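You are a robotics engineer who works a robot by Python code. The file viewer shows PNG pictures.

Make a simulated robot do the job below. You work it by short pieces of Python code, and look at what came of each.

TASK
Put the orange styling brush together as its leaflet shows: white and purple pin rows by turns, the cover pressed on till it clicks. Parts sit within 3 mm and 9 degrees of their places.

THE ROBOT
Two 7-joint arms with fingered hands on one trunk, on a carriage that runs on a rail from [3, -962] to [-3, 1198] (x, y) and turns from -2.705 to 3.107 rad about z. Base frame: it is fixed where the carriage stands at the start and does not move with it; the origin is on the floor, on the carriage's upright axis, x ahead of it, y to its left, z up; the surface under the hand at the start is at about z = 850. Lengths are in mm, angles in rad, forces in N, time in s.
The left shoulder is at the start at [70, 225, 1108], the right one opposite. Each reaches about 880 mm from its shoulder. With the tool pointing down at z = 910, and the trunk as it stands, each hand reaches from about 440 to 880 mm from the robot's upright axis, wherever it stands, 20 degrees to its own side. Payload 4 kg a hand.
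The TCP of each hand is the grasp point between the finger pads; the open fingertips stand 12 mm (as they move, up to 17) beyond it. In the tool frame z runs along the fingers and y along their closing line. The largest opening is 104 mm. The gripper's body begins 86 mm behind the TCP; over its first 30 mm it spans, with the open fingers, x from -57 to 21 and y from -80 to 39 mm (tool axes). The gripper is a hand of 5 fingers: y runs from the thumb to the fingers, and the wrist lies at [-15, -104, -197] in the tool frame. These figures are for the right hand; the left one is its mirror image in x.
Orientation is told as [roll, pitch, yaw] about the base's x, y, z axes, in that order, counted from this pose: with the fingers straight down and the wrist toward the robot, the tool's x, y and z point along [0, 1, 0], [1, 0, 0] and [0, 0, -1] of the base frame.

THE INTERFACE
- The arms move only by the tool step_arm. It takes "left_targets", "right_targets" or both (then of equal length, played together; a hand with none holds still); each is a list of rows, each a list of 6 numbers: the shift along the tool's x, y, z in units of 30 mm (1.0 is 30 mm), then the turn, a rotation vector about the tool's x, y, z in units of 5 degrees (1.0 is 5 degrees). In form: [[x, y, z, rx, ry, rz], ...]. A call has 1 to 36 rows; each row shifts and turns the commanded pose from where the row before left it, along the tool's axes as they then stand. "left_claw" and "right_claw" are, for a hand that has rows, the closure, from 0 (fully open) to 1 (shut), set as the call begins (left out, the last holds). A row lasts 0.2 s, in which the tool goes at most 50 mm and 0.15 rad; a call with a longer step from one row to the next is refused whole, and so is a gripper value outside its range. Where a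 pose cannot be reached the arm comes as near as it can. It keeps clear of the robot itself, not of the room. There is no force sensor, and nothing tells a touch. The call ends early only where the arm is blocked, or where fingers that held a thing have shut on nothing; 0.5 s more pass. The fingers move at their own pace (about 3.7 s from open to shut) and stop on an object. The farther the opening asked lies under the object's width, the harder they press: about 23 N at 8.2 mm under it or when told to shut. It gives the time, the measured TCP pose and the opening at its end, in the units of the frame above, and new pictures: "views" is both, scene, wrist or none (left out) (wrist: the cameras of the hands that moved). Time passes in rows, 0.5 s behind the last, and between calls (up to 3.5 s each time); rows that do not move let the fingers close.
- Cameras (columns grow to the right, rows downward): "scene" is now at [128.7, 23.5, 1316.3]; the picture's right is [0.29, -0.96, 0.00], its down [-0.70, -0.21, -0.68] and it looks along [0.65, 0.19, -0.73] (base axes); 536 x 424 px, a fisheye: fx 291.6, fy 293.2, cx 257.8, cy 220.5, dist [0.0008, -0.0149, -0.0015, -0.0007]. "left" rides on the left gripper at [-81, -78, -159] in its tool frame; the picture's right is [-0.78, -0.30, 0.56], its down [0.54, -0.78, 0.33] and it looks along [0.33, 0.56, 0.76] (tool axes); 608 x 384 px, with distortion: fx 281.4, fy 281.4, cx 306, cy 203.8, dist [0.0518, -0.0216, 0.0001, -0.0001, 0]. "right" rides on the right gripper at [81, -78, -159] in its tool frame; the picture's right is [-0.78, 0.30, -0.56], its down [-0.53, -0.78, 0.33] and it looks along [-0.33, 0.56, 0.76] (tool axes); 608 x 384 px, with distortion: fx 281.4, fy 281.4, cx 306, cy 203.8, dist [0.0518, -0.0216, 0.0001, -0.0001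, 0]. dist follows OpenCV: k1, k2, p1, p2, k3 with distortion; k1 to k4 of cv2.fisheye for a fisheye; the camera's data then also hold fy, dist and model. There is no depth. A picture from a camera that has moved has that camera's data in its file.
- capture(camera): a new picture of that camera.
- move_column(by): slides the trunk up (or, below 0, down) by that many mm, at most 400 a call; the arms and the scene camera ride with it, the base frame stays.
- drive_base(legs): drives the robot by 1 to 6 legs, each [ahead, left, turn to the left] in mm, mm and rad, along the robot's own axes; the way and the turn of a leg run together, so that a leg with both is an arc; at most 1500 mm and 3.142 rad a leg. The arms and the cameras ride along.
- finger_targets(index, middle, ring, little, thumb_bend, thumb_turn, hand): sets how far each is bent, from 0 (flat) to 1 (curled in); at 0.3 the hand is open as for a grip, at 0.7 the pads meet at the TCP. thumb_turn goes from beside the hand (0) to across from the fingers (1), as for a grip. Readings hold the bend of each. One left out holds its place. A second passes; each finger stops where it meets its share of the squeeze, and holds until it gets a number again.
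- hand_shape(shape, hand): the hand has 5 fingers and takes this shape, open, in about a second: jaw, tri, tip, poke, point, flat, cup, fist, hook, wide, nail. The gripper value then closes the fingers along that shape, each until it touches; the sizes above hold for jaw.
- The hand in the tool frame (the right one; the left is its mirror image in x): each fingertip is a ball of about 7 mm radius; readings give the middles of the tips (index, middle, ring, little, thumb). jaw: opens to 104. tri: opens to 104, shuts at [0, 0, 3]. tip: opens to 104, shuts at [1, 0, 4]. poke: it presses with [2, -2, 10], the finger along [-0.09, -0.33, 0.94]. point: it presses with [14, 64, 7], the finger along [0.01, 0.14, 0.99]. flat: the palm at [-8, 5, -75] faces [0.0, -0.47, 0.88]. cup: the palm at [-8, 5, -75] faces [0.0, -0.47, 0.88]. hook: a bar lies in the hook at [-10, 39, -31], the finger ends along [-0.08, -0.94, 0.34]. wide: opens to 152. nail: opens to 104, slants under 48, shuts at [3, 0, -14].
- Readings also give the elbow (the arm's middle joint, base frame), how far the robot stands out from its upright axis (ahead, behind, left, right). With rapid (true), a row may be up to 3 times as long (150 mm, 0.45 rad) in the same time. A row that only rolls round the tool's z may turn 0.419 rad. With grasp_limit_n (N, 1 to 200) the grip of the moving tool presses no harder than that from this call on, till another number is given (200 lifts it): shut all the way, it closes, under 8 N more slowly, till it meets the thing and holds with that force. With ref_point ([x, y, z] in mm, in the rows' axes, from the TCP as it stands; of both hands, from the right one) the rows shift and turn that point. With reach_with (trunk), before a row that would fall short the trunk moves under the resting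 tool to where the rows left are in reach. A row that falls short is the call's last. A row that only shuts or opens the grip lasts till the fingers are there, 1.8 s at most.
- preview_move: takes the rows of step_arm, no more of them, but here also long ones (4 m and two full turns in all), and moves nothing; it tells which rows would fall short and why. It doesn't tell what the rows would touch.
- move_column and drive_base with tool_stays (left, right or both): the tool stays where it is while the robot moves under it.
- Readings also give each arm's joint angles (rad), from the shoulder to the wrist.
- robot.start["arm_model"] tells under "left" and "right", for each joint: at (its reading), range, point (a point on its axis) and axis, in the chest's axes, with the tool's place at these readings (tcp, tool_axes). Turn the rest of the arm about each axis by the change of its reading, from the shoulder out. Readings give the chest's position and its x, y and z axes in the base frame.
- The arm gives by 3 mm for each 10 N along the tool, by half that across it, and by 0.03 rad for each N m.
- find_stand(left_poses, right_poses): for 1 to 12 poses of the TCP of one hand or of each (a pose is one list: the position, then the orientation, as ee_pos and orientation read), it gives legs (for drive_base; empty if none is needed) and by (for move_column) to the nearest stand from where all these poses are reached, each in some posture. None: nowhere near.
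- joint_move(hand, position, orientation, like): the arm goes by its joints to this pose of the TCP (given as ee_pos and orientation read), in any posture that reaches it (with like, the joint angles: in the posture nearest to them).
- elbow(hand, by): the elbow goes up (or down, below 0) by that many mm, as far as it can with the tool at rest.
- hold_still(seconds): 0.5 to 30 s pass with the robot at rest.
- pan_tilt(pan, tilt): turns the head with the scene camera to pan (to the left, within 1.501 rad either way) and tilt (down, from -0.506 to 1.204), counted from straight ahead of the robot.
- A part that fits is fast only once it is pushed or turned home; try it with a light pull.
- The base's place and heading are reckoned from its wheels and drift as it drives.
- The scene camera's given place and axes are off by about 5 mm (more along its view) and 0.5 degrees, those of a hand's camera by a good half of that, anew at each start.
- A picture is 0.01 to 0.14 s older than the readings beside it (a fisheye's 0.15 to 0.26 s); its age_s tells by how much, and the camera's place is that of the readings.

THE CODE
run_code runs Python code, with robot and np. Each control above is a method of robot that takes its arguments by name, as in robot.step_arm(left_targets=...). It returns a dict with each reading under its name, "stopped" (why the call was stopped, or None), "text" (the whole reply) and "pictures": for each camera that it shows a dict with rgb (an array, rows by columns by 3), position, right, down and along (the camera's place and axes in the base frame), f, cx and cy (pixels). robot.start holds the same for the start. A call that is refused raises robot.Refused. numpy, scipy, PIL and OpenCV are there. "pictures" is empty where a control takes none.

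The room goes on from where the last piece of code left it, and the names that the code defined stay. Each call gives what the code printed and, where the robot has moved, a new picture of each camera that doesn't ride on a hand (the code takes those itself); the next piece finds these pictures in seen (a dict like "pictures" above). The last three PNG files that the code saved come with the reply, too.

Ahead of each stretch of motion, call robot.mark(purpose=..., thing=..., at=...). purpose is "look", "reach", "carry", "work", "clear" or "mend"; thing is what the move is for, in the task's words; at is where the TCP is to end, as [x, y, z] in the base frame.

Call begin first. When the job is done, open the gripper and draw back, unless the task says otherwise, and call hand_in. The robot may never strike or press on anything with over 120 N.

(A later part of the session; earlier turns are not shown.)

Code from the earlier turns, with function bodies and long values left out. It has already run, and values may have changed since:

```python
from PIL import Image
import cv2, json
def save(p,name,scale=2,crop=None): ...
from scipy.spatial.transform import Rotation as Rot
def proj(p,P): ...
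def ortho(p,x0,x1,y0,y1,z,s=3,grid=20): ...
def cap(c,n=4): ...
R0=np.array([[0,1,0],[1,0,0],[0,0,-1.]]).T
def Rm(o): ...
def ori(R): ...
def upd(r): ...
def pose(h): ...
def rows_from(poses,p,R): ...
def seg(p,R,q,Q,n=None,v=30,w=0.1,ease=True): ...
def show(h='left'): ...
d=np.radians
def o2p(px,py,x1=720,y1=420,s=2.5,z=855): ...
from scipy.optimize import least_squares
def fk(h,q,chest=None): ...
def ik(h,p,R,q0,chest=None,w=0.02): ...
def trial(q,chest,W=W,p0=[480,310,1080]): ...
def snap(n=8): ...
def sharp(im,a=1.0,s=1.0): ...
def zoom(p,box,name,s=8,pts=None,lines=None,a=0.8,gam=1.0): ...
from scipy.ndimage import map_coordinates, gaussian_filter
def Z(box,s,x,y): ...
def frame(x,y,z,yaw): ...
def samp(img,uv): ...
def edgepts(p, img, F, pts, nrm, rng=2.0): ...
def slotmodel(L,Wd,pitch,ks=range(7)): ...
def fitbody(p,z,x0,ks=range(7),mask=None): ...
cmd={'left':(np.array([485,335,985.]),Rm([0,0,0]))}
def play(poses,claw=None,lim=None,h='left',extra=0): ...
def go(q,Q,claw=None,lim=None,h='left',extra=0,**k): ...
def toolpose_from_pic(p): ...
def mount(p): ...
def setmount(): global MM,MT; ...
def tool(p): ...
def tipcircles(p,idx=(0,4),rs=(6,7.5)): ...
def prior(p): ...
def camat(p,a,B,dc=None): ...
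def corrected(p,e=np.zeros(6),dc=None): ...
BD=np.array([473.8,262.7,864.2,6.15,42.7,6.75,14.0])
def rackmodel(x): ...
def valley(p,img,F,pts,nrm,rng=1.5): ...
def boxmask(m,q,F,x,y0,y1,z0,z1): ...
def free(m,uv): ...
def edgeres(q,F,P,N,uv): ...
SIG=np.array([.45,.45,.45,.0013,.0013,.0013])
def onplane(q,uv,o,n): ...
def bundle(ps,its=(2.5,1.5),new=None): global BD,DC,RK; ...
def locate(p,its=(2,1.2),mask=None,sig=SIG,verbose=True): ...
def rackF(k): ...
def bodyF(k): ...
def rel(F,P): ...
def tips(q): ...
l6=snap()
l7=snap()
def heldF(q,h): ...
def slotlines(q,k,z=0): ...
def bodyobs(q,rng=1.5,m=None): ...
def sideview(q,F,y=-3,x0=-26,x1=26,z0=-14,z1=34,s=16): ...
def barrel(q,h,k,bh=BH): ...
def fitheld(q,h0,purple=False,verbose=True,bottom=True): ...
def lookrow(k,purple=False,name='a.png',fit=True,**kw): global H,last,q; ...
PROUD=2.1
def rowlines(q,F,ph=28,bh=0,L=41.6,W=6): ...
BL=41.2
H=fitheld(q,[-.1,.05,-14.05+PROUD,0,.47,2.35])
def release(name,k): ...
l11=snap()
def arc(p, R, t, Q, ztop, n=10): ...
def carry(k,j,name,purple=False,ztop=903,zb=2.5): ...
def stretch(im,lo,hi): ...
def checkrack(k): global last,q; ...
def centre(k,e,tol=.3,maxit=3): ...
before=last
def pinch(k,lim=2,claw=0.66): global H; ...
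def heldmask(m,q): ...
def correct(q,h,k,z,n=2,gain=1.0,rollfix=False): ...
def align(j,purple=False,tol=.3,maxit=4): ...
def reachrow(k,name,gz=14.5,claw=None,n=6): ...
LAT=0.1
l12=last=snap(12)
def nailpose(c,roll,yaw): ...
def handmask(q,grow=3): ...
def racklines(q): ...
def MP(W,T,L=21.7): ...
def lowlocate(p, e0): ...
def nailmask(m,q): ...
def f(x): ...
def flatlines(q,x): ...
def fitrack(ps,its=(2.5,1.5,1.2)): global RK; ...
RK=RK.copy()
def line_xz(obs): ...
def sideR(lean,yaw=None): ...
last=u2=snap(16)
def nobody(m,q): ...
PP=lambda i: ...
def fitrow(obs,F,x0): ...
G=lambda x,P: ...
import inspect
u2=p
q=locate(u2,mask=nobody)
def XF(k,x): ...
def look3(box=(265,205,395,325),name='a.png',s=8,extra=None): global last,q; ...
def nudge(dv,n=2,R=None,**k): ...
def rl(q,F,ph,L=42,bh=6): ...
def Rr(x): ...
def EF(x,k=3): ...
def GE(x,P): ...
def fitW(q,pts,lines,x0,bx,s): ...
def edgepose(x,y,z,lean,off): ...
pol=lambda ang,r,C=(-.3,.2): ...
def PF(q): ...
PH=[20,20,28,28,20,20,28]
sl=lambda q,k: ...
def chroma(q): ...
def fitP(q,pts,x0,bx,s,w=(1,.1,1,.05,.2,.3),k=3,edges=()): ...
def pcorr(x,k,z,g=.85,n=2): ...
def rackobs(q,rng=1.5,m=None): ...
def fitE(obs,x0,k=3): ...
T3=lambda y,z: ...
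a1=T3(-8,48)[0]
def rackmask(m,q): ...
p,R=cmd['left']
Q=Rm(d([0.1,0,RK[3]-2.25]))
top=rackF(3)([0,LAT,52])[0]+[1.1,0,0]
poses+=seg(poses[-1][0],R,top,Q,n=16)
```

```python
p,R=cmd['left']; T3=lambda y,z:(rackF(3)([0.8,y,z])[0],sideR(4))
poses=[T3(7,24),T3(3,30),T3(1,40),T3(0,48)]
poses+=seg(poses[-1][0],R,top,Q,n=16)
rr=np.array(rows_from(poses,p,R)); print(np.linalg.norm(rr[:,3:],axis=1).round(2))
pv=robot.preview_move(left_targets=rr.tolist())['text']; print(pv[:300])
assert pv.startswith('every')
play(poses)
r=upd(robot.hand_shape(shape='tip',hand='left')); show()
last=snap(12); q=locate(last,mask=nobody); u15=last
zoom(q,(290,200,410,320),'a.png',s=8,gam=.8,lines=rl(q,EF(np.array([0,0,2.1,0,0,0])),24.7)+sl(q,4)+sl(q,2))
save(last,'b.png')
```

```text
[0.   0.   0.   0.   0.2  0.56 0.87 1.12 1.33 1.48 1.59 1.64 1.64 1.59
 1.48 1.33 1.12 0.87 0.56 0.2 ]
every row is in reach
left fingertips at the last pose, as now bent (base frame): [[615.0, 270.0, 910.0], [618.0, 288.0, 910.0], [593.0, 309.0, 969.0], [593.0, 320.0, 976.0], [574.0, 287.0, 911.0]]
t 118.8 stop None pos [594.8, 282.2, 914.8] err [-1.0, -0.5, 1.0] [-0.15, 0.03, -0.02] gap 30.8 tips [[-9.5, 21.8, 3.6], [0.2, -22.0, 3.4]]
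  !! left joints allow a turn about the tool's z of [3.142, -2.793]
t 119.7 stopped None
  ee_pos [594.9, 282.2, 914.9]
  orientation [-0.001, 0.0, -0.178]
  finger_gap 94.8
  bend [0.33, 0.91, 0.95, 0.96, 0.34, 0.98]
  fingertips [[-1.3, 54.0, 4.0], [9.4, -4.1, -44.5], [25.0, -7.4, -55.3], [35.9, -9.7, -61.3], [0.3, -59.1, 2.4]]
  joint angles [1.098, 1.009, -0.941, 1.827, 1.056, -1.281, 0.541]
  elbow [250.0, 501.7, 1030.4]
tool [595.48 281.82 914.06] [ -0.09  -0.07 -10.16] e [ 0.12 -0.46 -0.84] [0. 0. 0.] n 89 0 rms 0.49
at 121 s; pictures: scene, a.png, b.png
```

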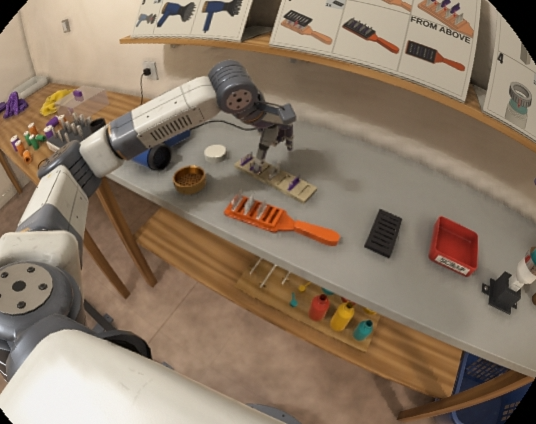

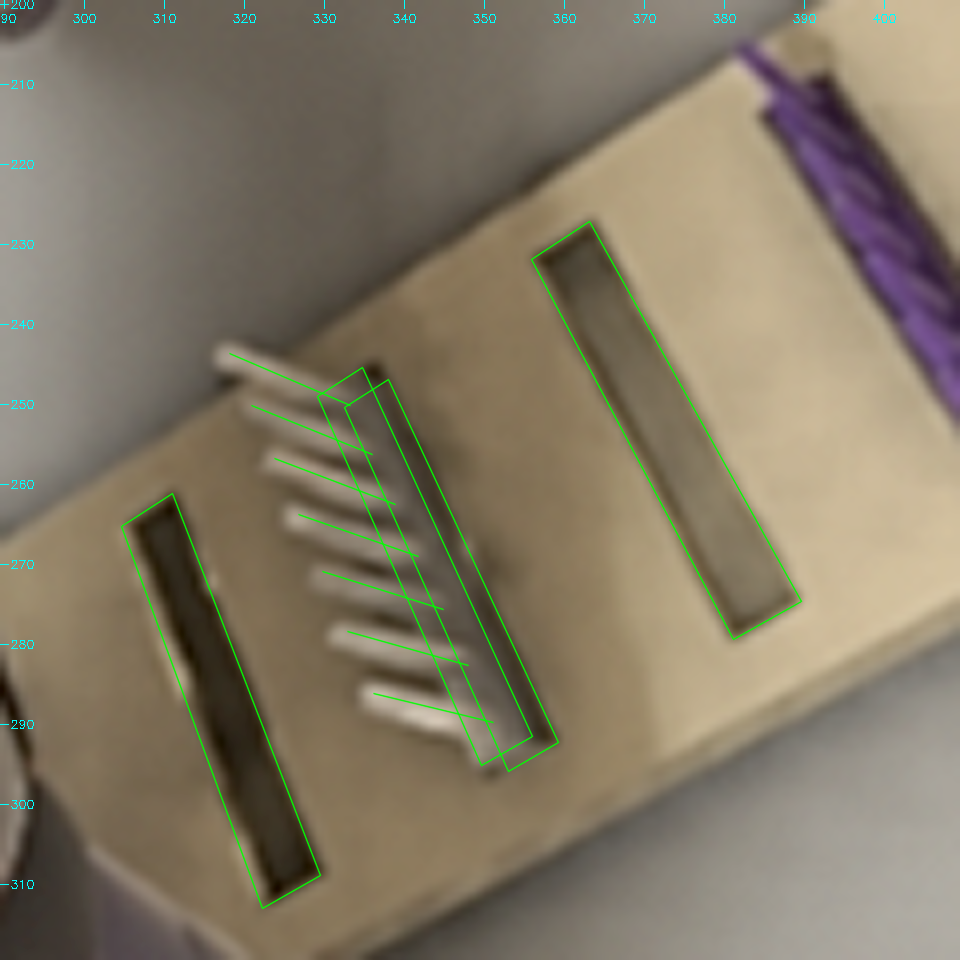

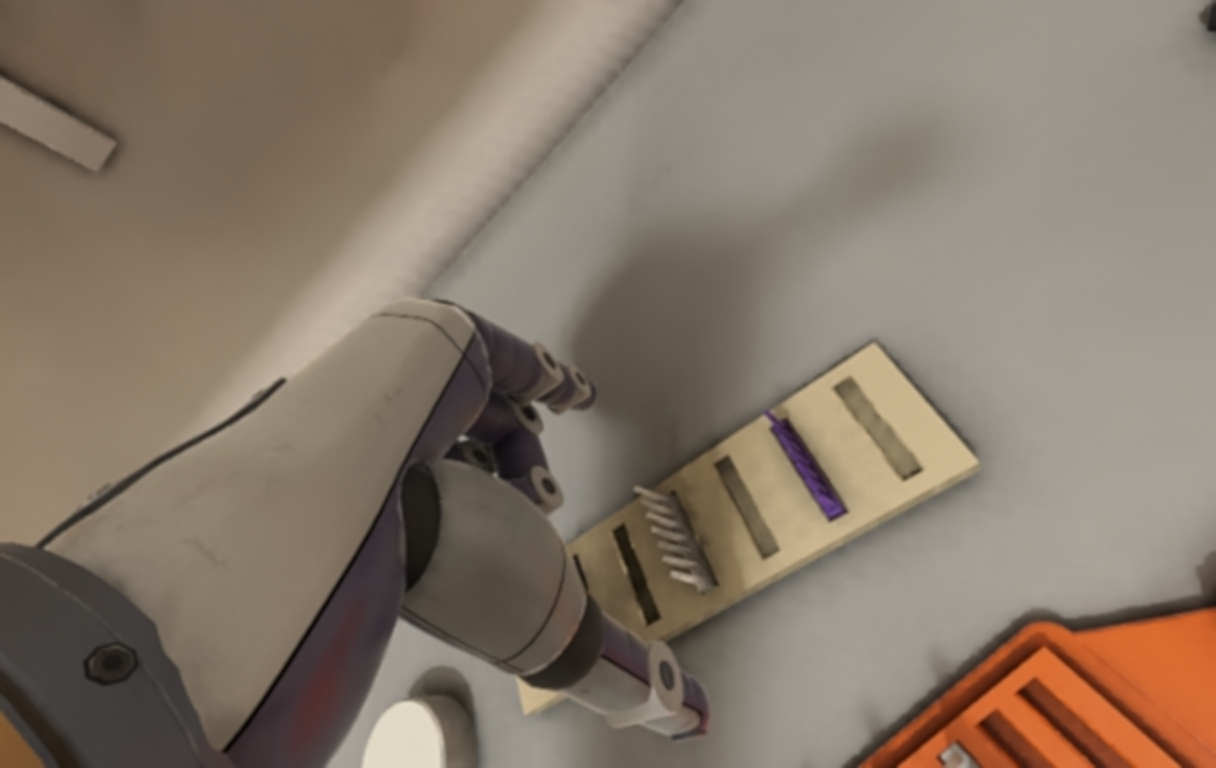

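```python
t=rackF(3)([0.2,LAT+.5,14.5])[0]+[0.8,0.2,0]
p,R=cmd['left']
play(seg(p,R,t,R,n=6),claw=0.5,lim=2,extra=1)
e=checkrack(3); u16=last
box=(280,200,345,310)
Image.fromarray(np.hstack([zoom(x,box,None,s=8,gam=.6,a=1.2) for x in (l6,before,last)])).save('b.png')
```

```text
t 124.1 stop None pos [595.1, 283.3, 876.2] err [-0.6, -0.0, -0.1] [-0.15, 0.03, -0.14] gap 51.8 tips [[0.2, 34.0, 4.2], [-0.2, -34.6, 2.8]]
  !! left joints allow a turn about the tool's z of [3.142, -2.618]
tool [594.55 282.5  877.91] [ -0.06  -0.   -10.39] e [-0.64 -0.73  1.54] [-0.06  0.01 -0.14] n 72 19 rms 0.81
tcp vs row [-0.08 -0.07 16.13]
at 124 s; pictures: scene, a.png, b.png
```

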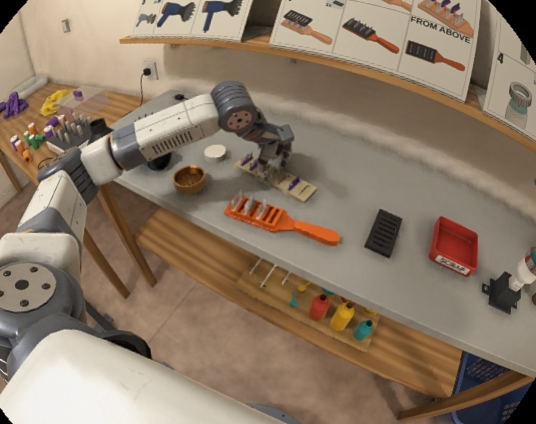

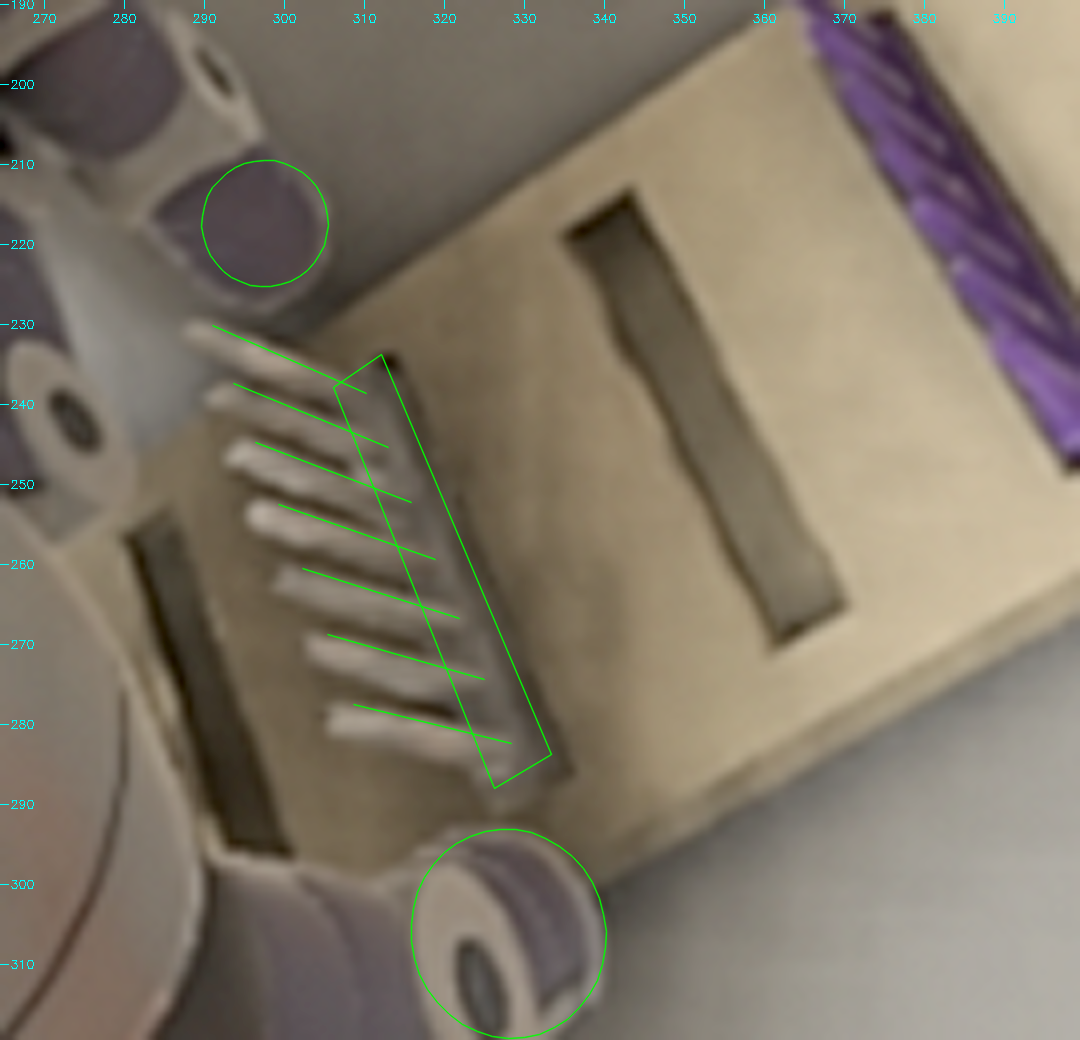

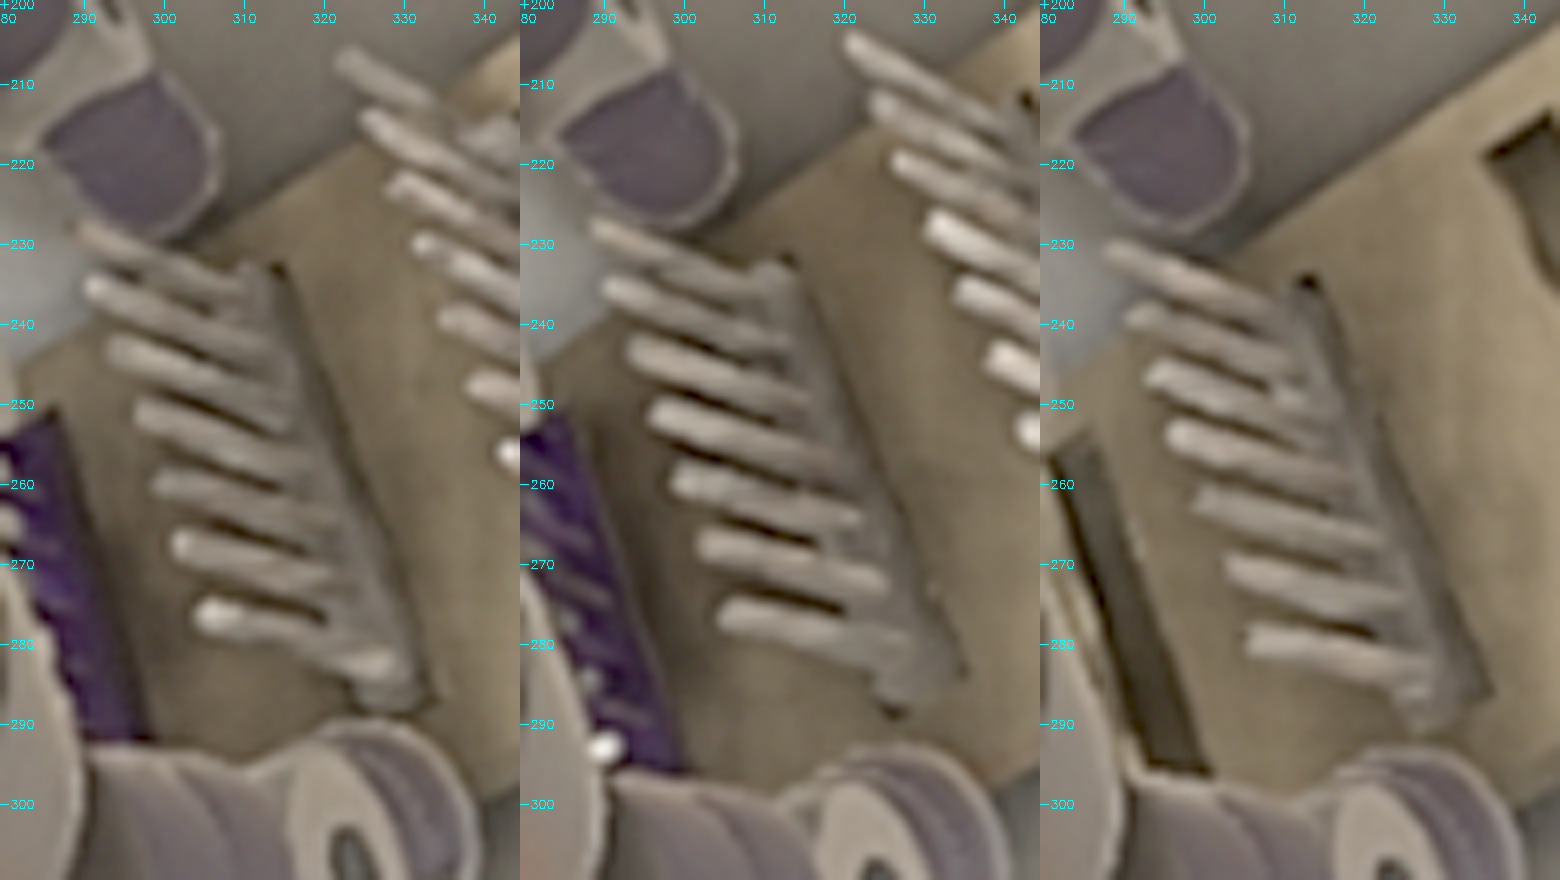

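```python
def checkrack(k):
    global q,last
    last=snap(12); q=locate(last,mask=nobody); e=rel(rackF(k),q['tool'][0])[0]; print('tcp vs row',e.round(2))
    zoom(q,(265,190,400,320),'a.png',s=8,lines=tipcircles(q)+rowlines(q,lambda P:rackF(k)(np.array(P,float)+[0,0,PROUD]),ph=PH[k],L=BL),gam=.7); return e
e=checkrack(3); u16=last
from scipy.optimize import minimize
from scipy.ndimage import gaussian_filter
def toolcam(p): return camat(p,np.zeros(3),R0)
def pinpatch(p,x,ztip=12.3):
    c=toolcam(p); xs=np.arange(-20,20.1,.5); zs=np.arange(ztip-10,ztip+4.1,.5); X,Zz=np.meshgrid(xs,zs)
    P=Rot.from_euler('z',2.25+x[2],degrees=True).apply(np.c_[X.ravel(),0*X.ravel(),Zz.ravel()])+[x[0],x[1],0]
    im=p['rgb'].astype(float); im=np.log(im[:,:,2]+8)
    return map_coordinates(im,proj(c,P).T[::-1],order=1).reshape(X.shape)
def match(p,ref,x0=(0,0,0),ztip=12.3,zref=12.3):
    A=pinpatch(ref,[0,0,0],zref)[:,:-10]; A=(A-A.mean())/A.std()
    def f(x):
        B=pinpatch(p,x,ztip)[:,:-10]; return ((B-B.mean())/B.std()-A).ravel()
    s=least_squares(f,np.array(x0,float),diff_step=None,x_scale=1,method='trf',jac='3-point'); return s.x.round(2),round(1-np.mean(s.fun**2)/2,3)
print('l6 vs before',match(l6,before),'now vs before',match(u16,before,(-1.5,.5,0)),'now vs l6',match(u16,l6,(-1.5,.5,0)))
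Image.fromarray(np.vstack([stretch(cv2.resize(pinpatch(x,[0,0,0])[::-1],None,fx=10,fy=10,interpolation=cv2.INTER_CUBIC),3,5.2) for x in (l6,before,u16,l7)])).save('b.png')
```

```text
tool [595.55 282.08 876.38] [ -0.02   0.   -10.22] e [ 0.35 -1.15  0.01] [-0.02  0.    0.03] n 74 0 rms 0.55
tcp vs row [ 0.96 -0.35 14.6 ]
l6 vs before (array([ 0.05,  0.19, -0.8 ]), np.float64(0.903)) now vs before (array([-1.71,  0.78,  1.2 ]), np.float64(0.924)) now vs l6 (array([-1.86,  0.51,  2.02]), np.float64(0.843))
at 124 s; pictures: a.png, b.png
```

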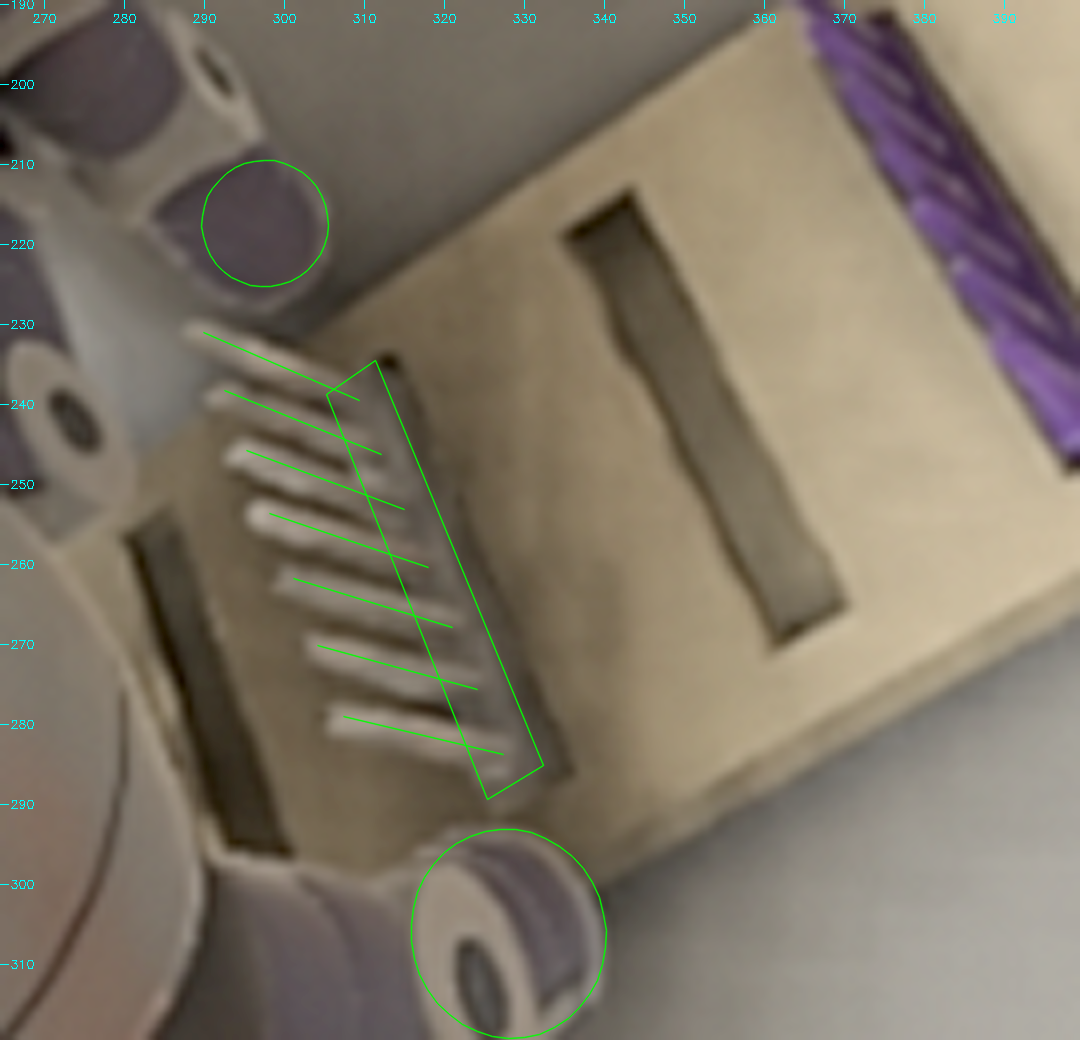

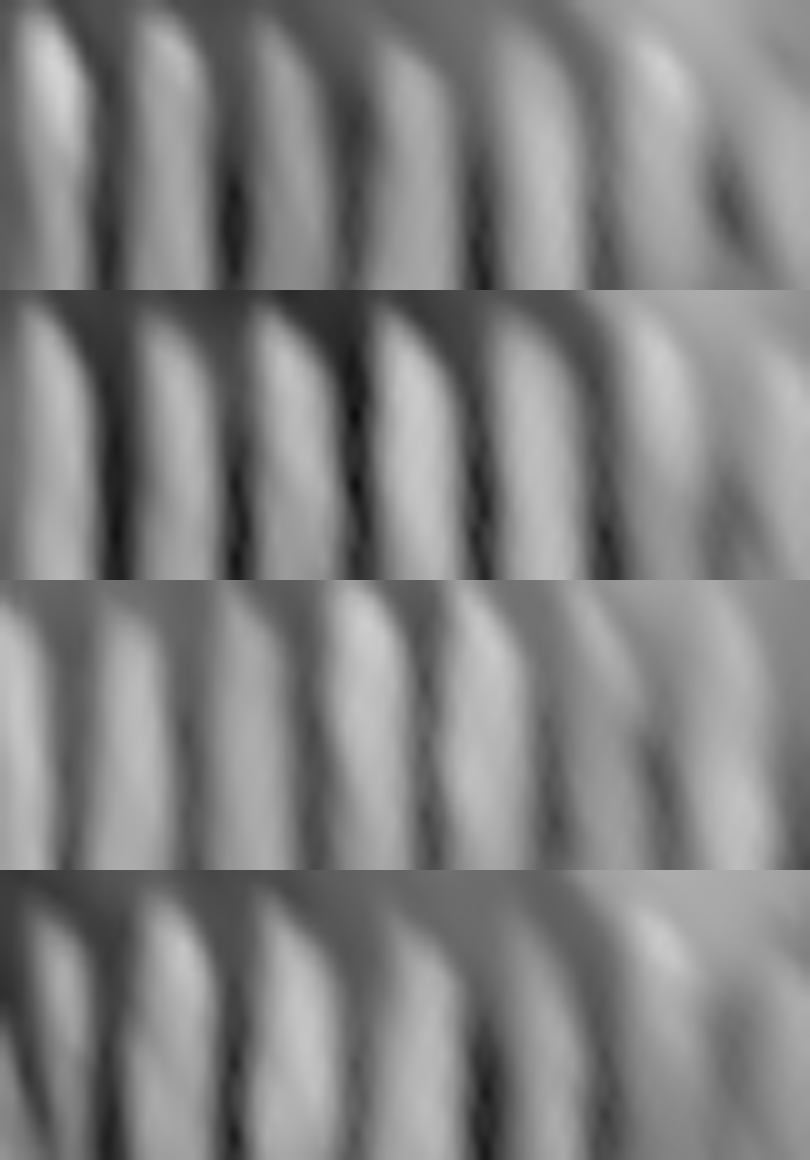

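```python
nudge([-0.9,0.6,0],n=2,R=Rot.from_euler('z',.35,degrees=True).as_matrix()@cmd['left'][1],extra=1)
e=checkrack(3); u17=last
print('now vs before',match(last,before),'now vs l6',match(last,l6))
Image.fromarray(np.hstack([zoom(x,box,None,s=8,gam=.6,a=1.2) for x in (l6,before,last)])).save('b.png')
```

```text
t 124.8 stop None pos [595.0, 285.0, 877.6] err [0.1, 1.0, 1.3] [-0.09, 0.07, 0.09] gap 51.7 tips [[0.2, 34.0, 4.2], [-0.2, -34.6, 2.8]]
  !! left joints allow a turn about the tool's z of [3.142, -2.618]
tool [594.71 283.28 876.81] [-0.04  0.01 -9.61] e [-0.04 -1.15 -0.73] [0.   0.01 0.01] n 74 0 rms 0.62
tcp vs row [-0.03  0.73 15.03]
now vs before (array([-0.86, -0.09,  0.09]), np.float64(0.906)) now vs l6 (array([-0.79, -0.12,  0.62]), np.float64(0.791))
at 125 s; pictures: scene, a.png, b.png
```

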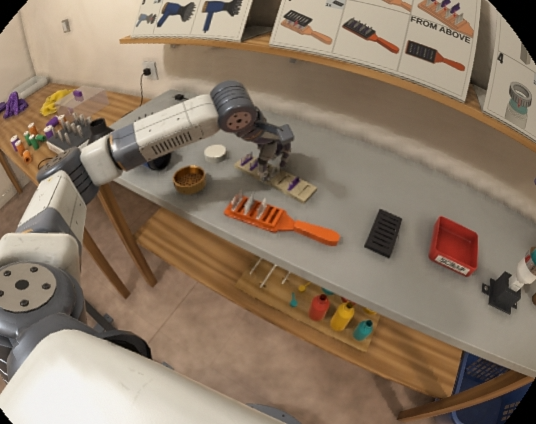

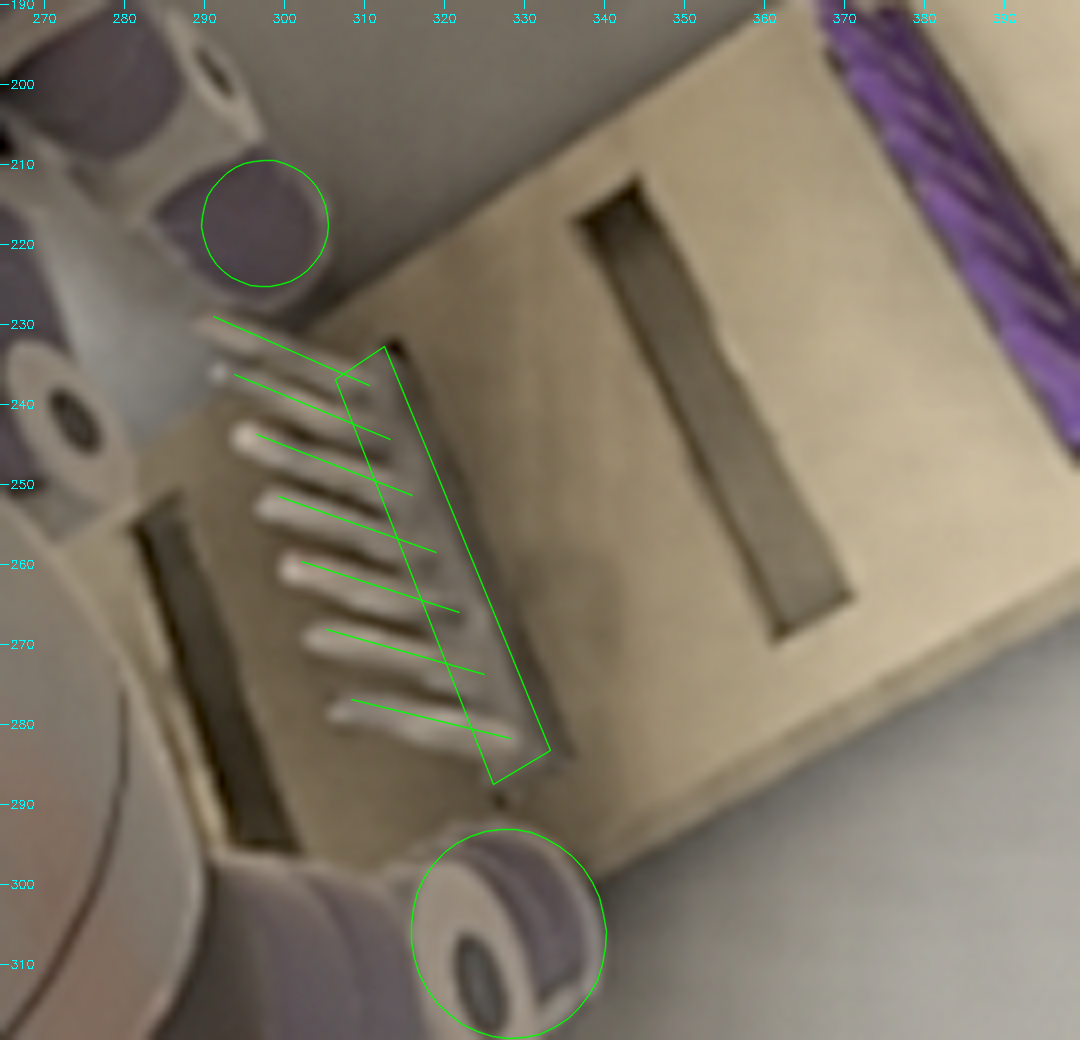

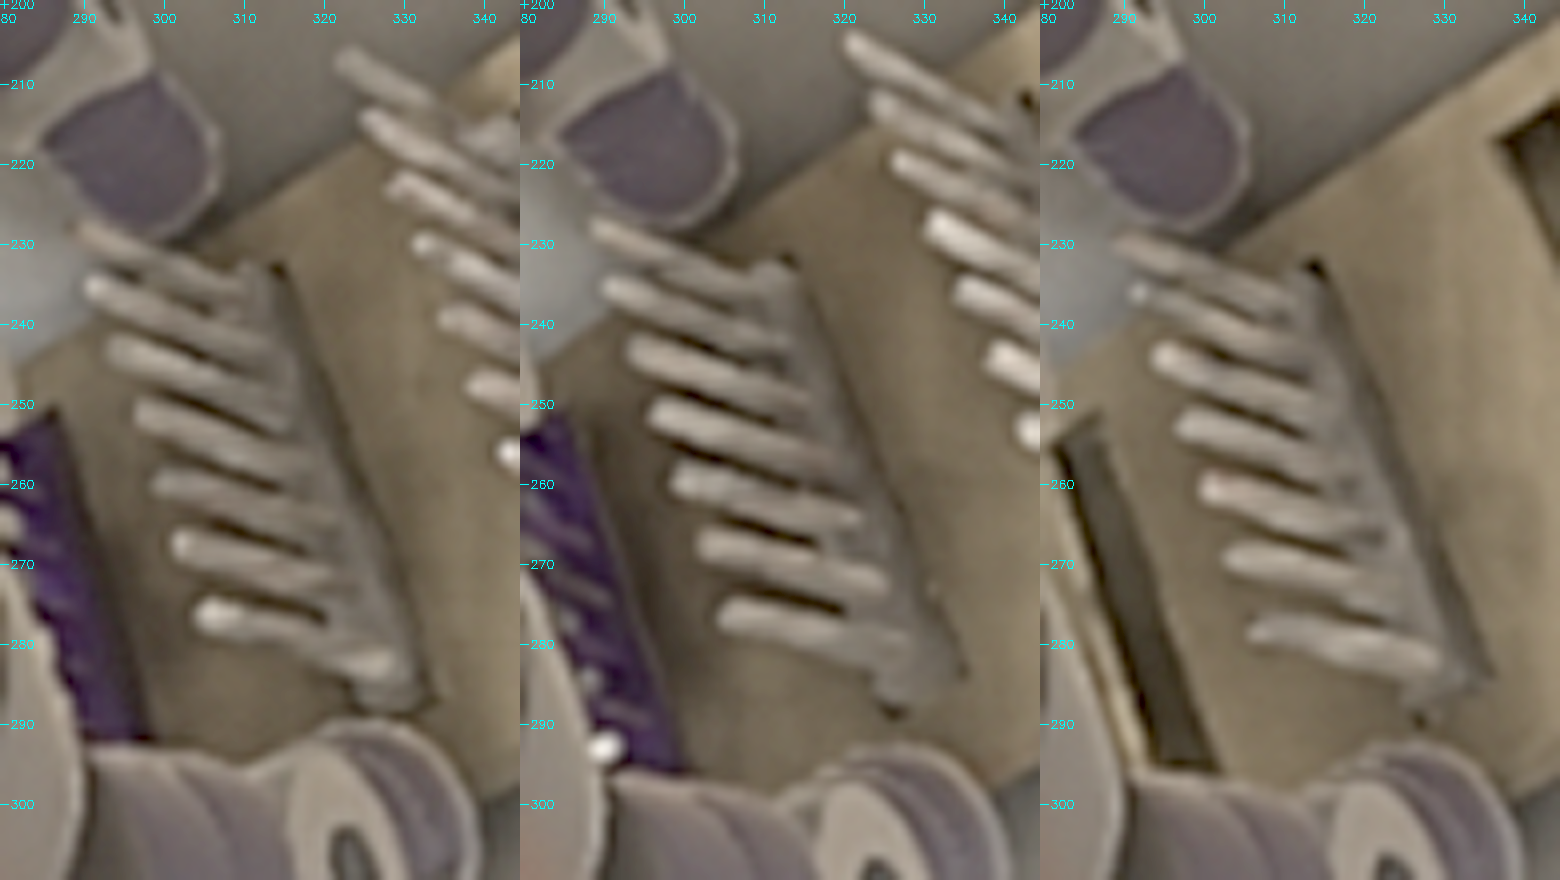

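```python
pinch(3); u18=last
print('now vs l7',match(last,l7))
```

```text
t 126.4 stop None pos [595.0, 284.9, 877.7] err [0.1, 0.9, 1.4] [-0.09, 0.07, 0.09] gap 32.6 tips [[0.1, 23.9, 3.5], [0.1, -26.4, 3.0]]
  !! left joints allow a turn about the tool's z of [3.142, -2.618]
tool [594.72 283.3  877.03] [-0.    0.   -9.66] e [ 0.02 -1.01 -0.67] [0.01 0.01 0.02] n 72 0 rms 0.61
tcp vs row [-0.03  0.74 15.25]
H [ 1.000e-02 -7.400e-01 -1.315e+01  0.000e+00 -0.000e+00  1.850e+00]
now vs l7 (array([-1.12, -0.  ,  2.15]), np.float64(0.892))
at 126 s; pictures: scene, a.png
```

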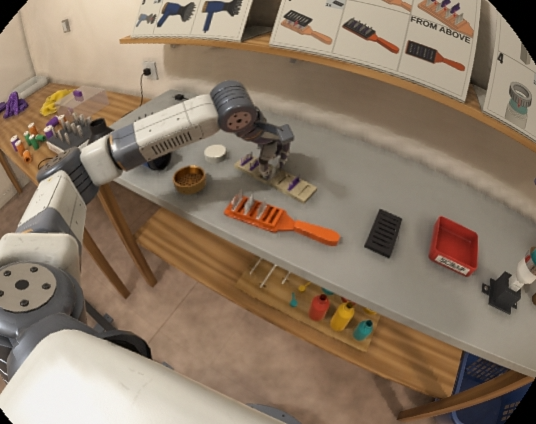

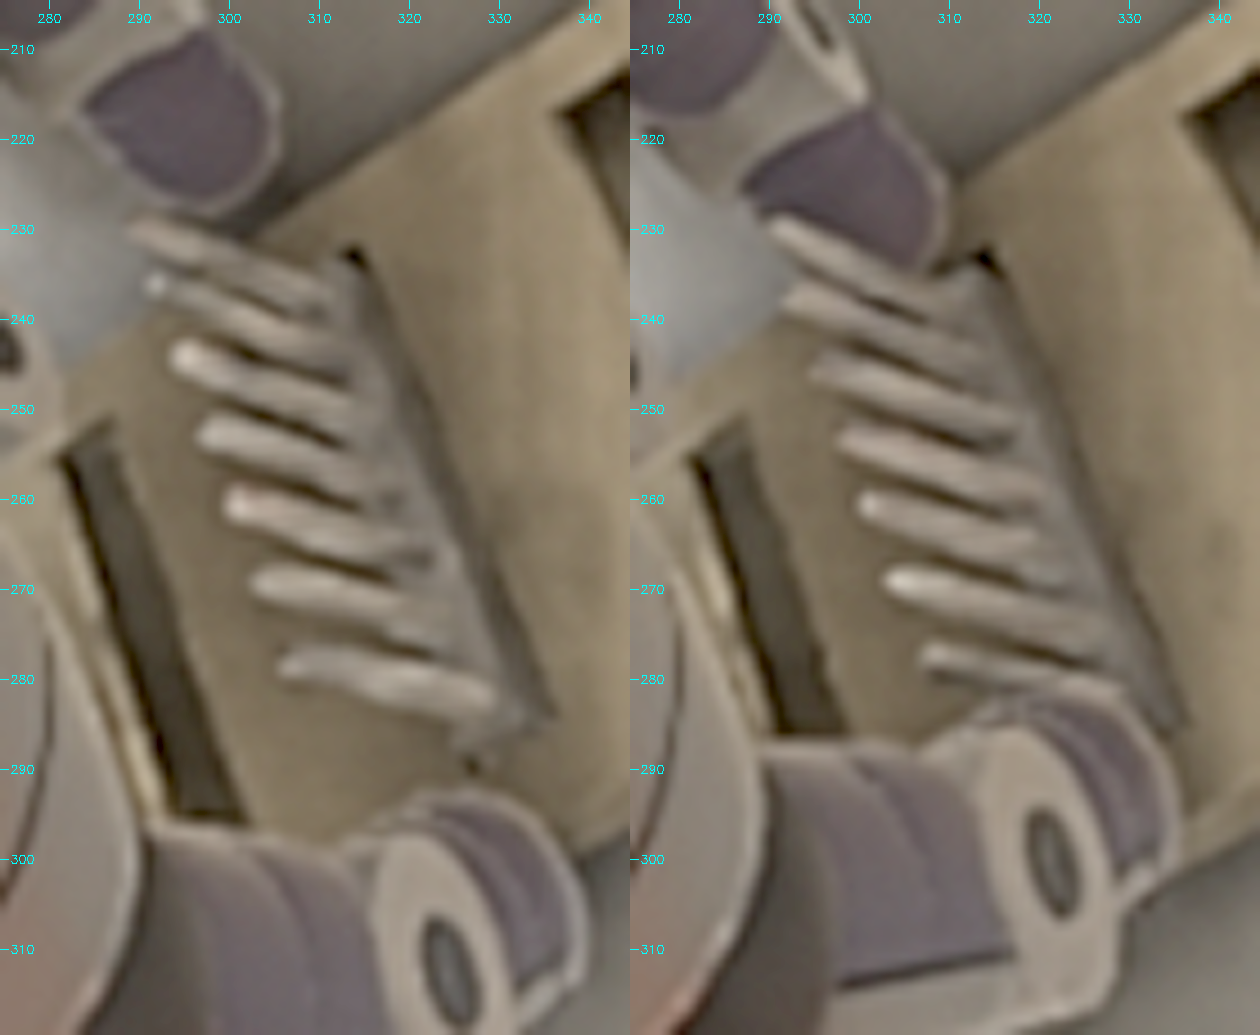

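```python
H[0]=-1.1; H[1]=-0.3; H[5]=2.0
Hkeep=H.copy()
carry(3,6,'white pin row',ztop=912,zb=3.0); v1=last
save(last,'b.png')
```

```text
t 129.3 stop None pos [478.5, 219.9, 887.2] err [-1.6, -0.5, -0.5] [0.11, 0.02, 0.26] gap 35.0 tips [[0.4, 25.3, 4.2], [-0.2, -27.2, 3.0]]
  !! left joints allow a turn about the tool's z of [4.189, -1.745]
tool [479.   219.06 887.75] [0.04 0.03 4.37] e [ 0.26 -0.71 -0.01] [-0.01 -0.01 -0.04] n 38 0 rms 0.42
held [ -0.75  -0.29 -13.15   0.    -0.     2.54] res [-0.1  0.1 -0.1  0.3 -0.   0.2 -0.   0.2  0.1  0.1 -0.3  0.1]
bar vs slot (array([ 0.12, -1.27,  3.28]), array([0.04, 0.03, 0.7 ])) vis-cmd [-1.06 -1.34  0.08]
at 129 s; pictures: scene, a.png, b.png
```

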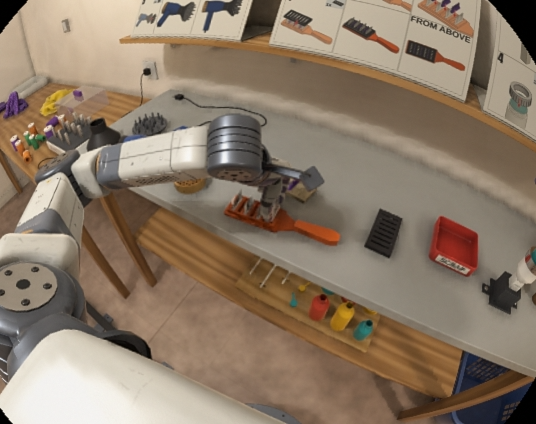

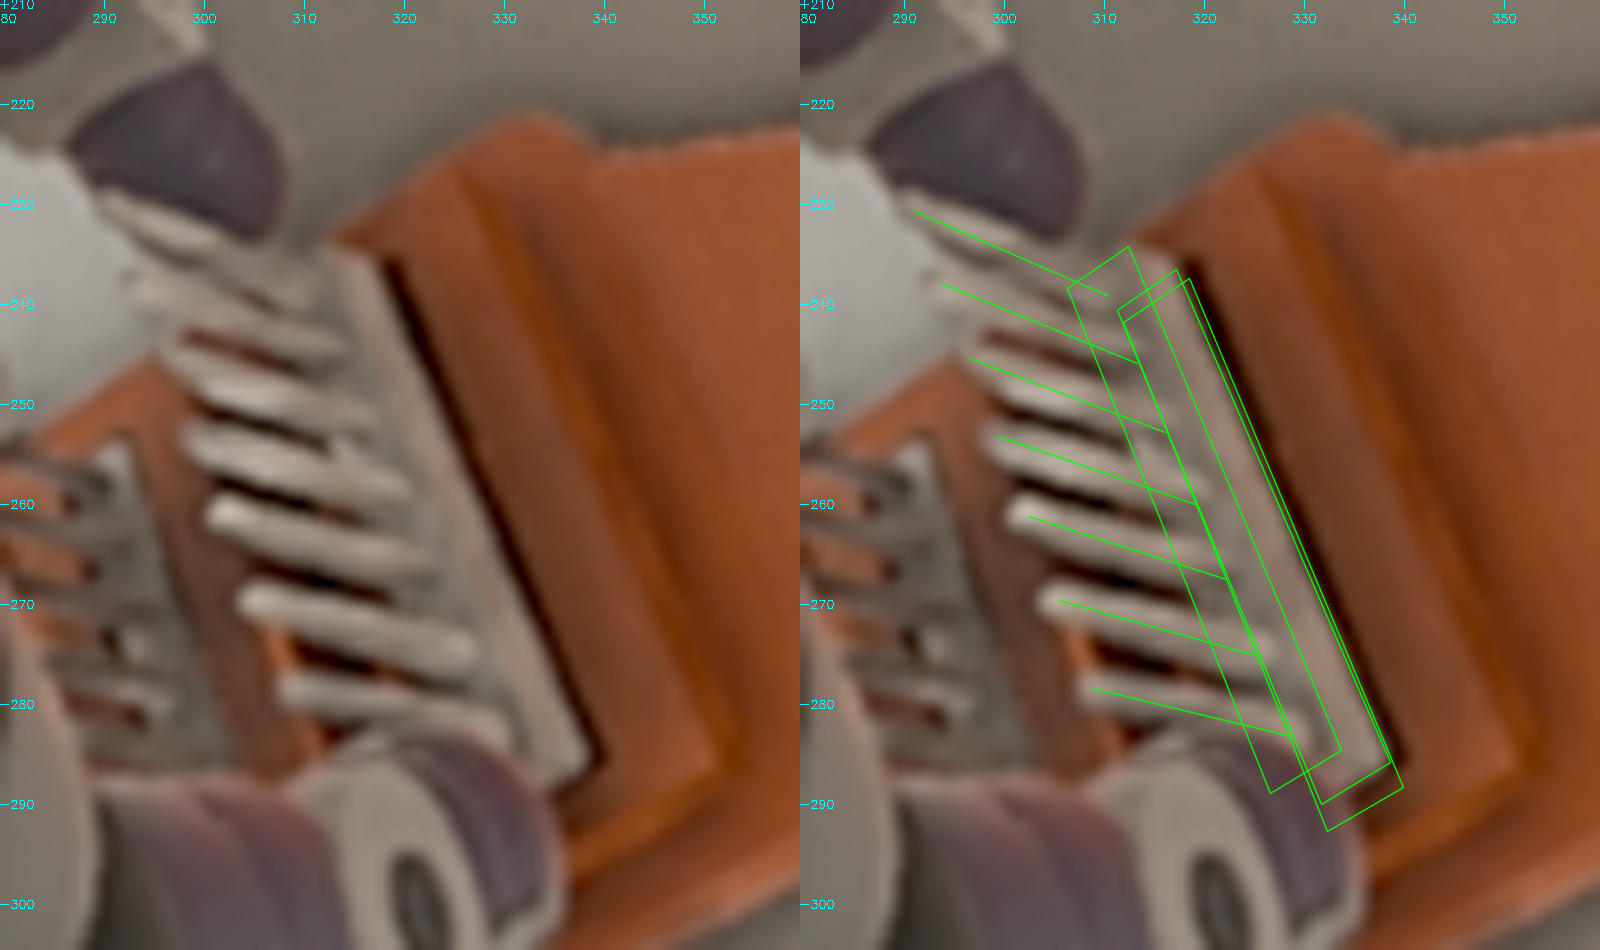

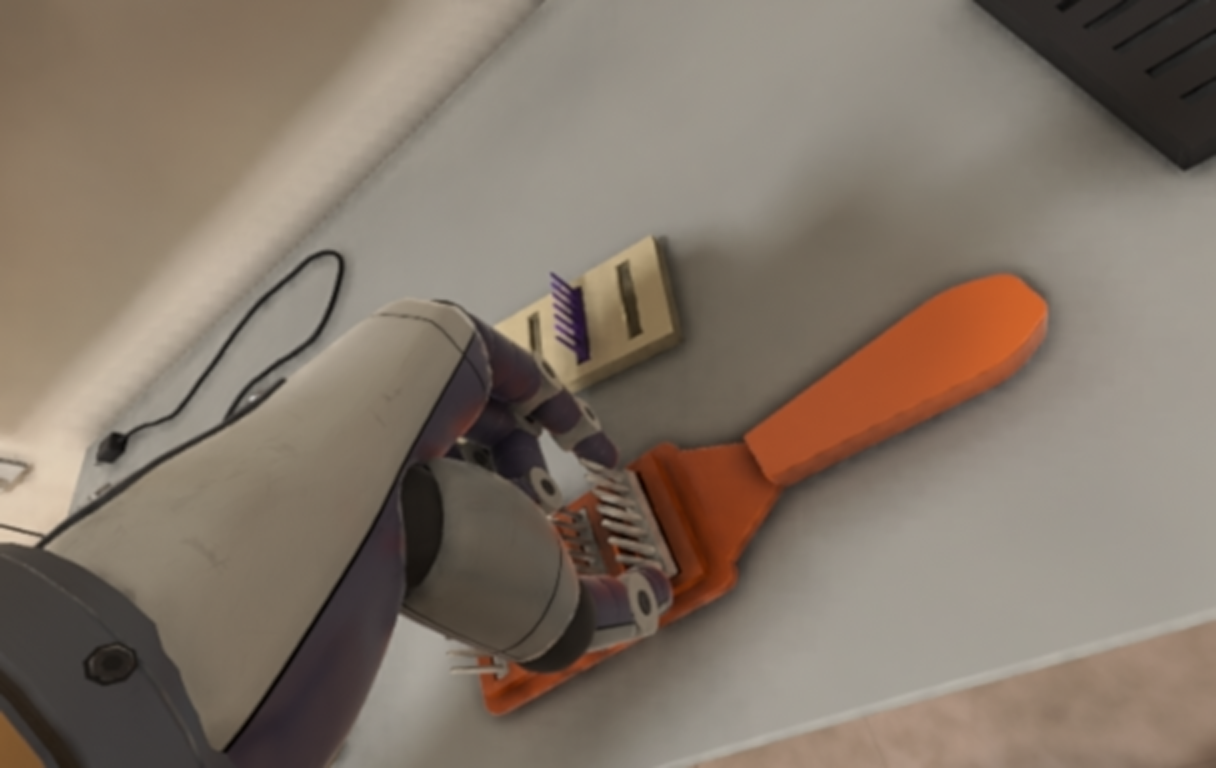

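```python
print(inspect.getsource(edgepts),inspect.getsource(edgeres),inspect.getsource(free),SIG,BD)
save(l12,'a.png',3,(230,120,560,384)); save(u2,'b.png',4,(315,50,608,290)); save(l11,'c.png',3,(260,60,608,360))
```

```text
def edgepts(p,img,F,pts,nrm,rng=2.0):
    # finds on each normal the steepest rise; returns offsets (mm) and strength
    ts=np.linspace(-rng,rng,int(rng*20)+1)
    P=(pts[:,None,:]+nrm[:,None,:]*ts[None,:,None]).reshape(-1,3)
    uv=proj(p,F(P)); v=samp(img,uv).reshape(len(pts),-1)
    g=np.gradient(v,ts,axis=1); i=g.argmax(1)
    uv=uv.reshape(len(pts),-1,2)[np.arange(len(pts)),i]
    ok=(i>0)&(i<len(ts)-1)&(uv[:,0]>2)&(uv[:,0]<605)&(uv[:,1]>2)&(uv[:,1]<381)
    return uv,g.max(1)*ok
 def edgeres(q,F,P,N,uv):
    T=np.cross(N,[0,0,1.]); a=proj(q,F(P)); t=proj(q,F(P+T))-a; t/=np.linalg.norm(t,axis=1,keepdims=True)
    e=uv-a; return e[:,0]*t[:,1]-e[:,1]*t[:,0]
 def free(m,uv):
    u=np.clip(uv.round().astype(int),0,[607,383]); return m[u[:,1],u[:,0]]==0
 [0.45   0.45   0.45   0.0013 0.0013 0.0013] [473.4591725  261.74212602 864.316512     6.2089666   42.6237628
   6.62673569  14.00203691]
at 129 s; pictures: a.png, b.png, c.png
```

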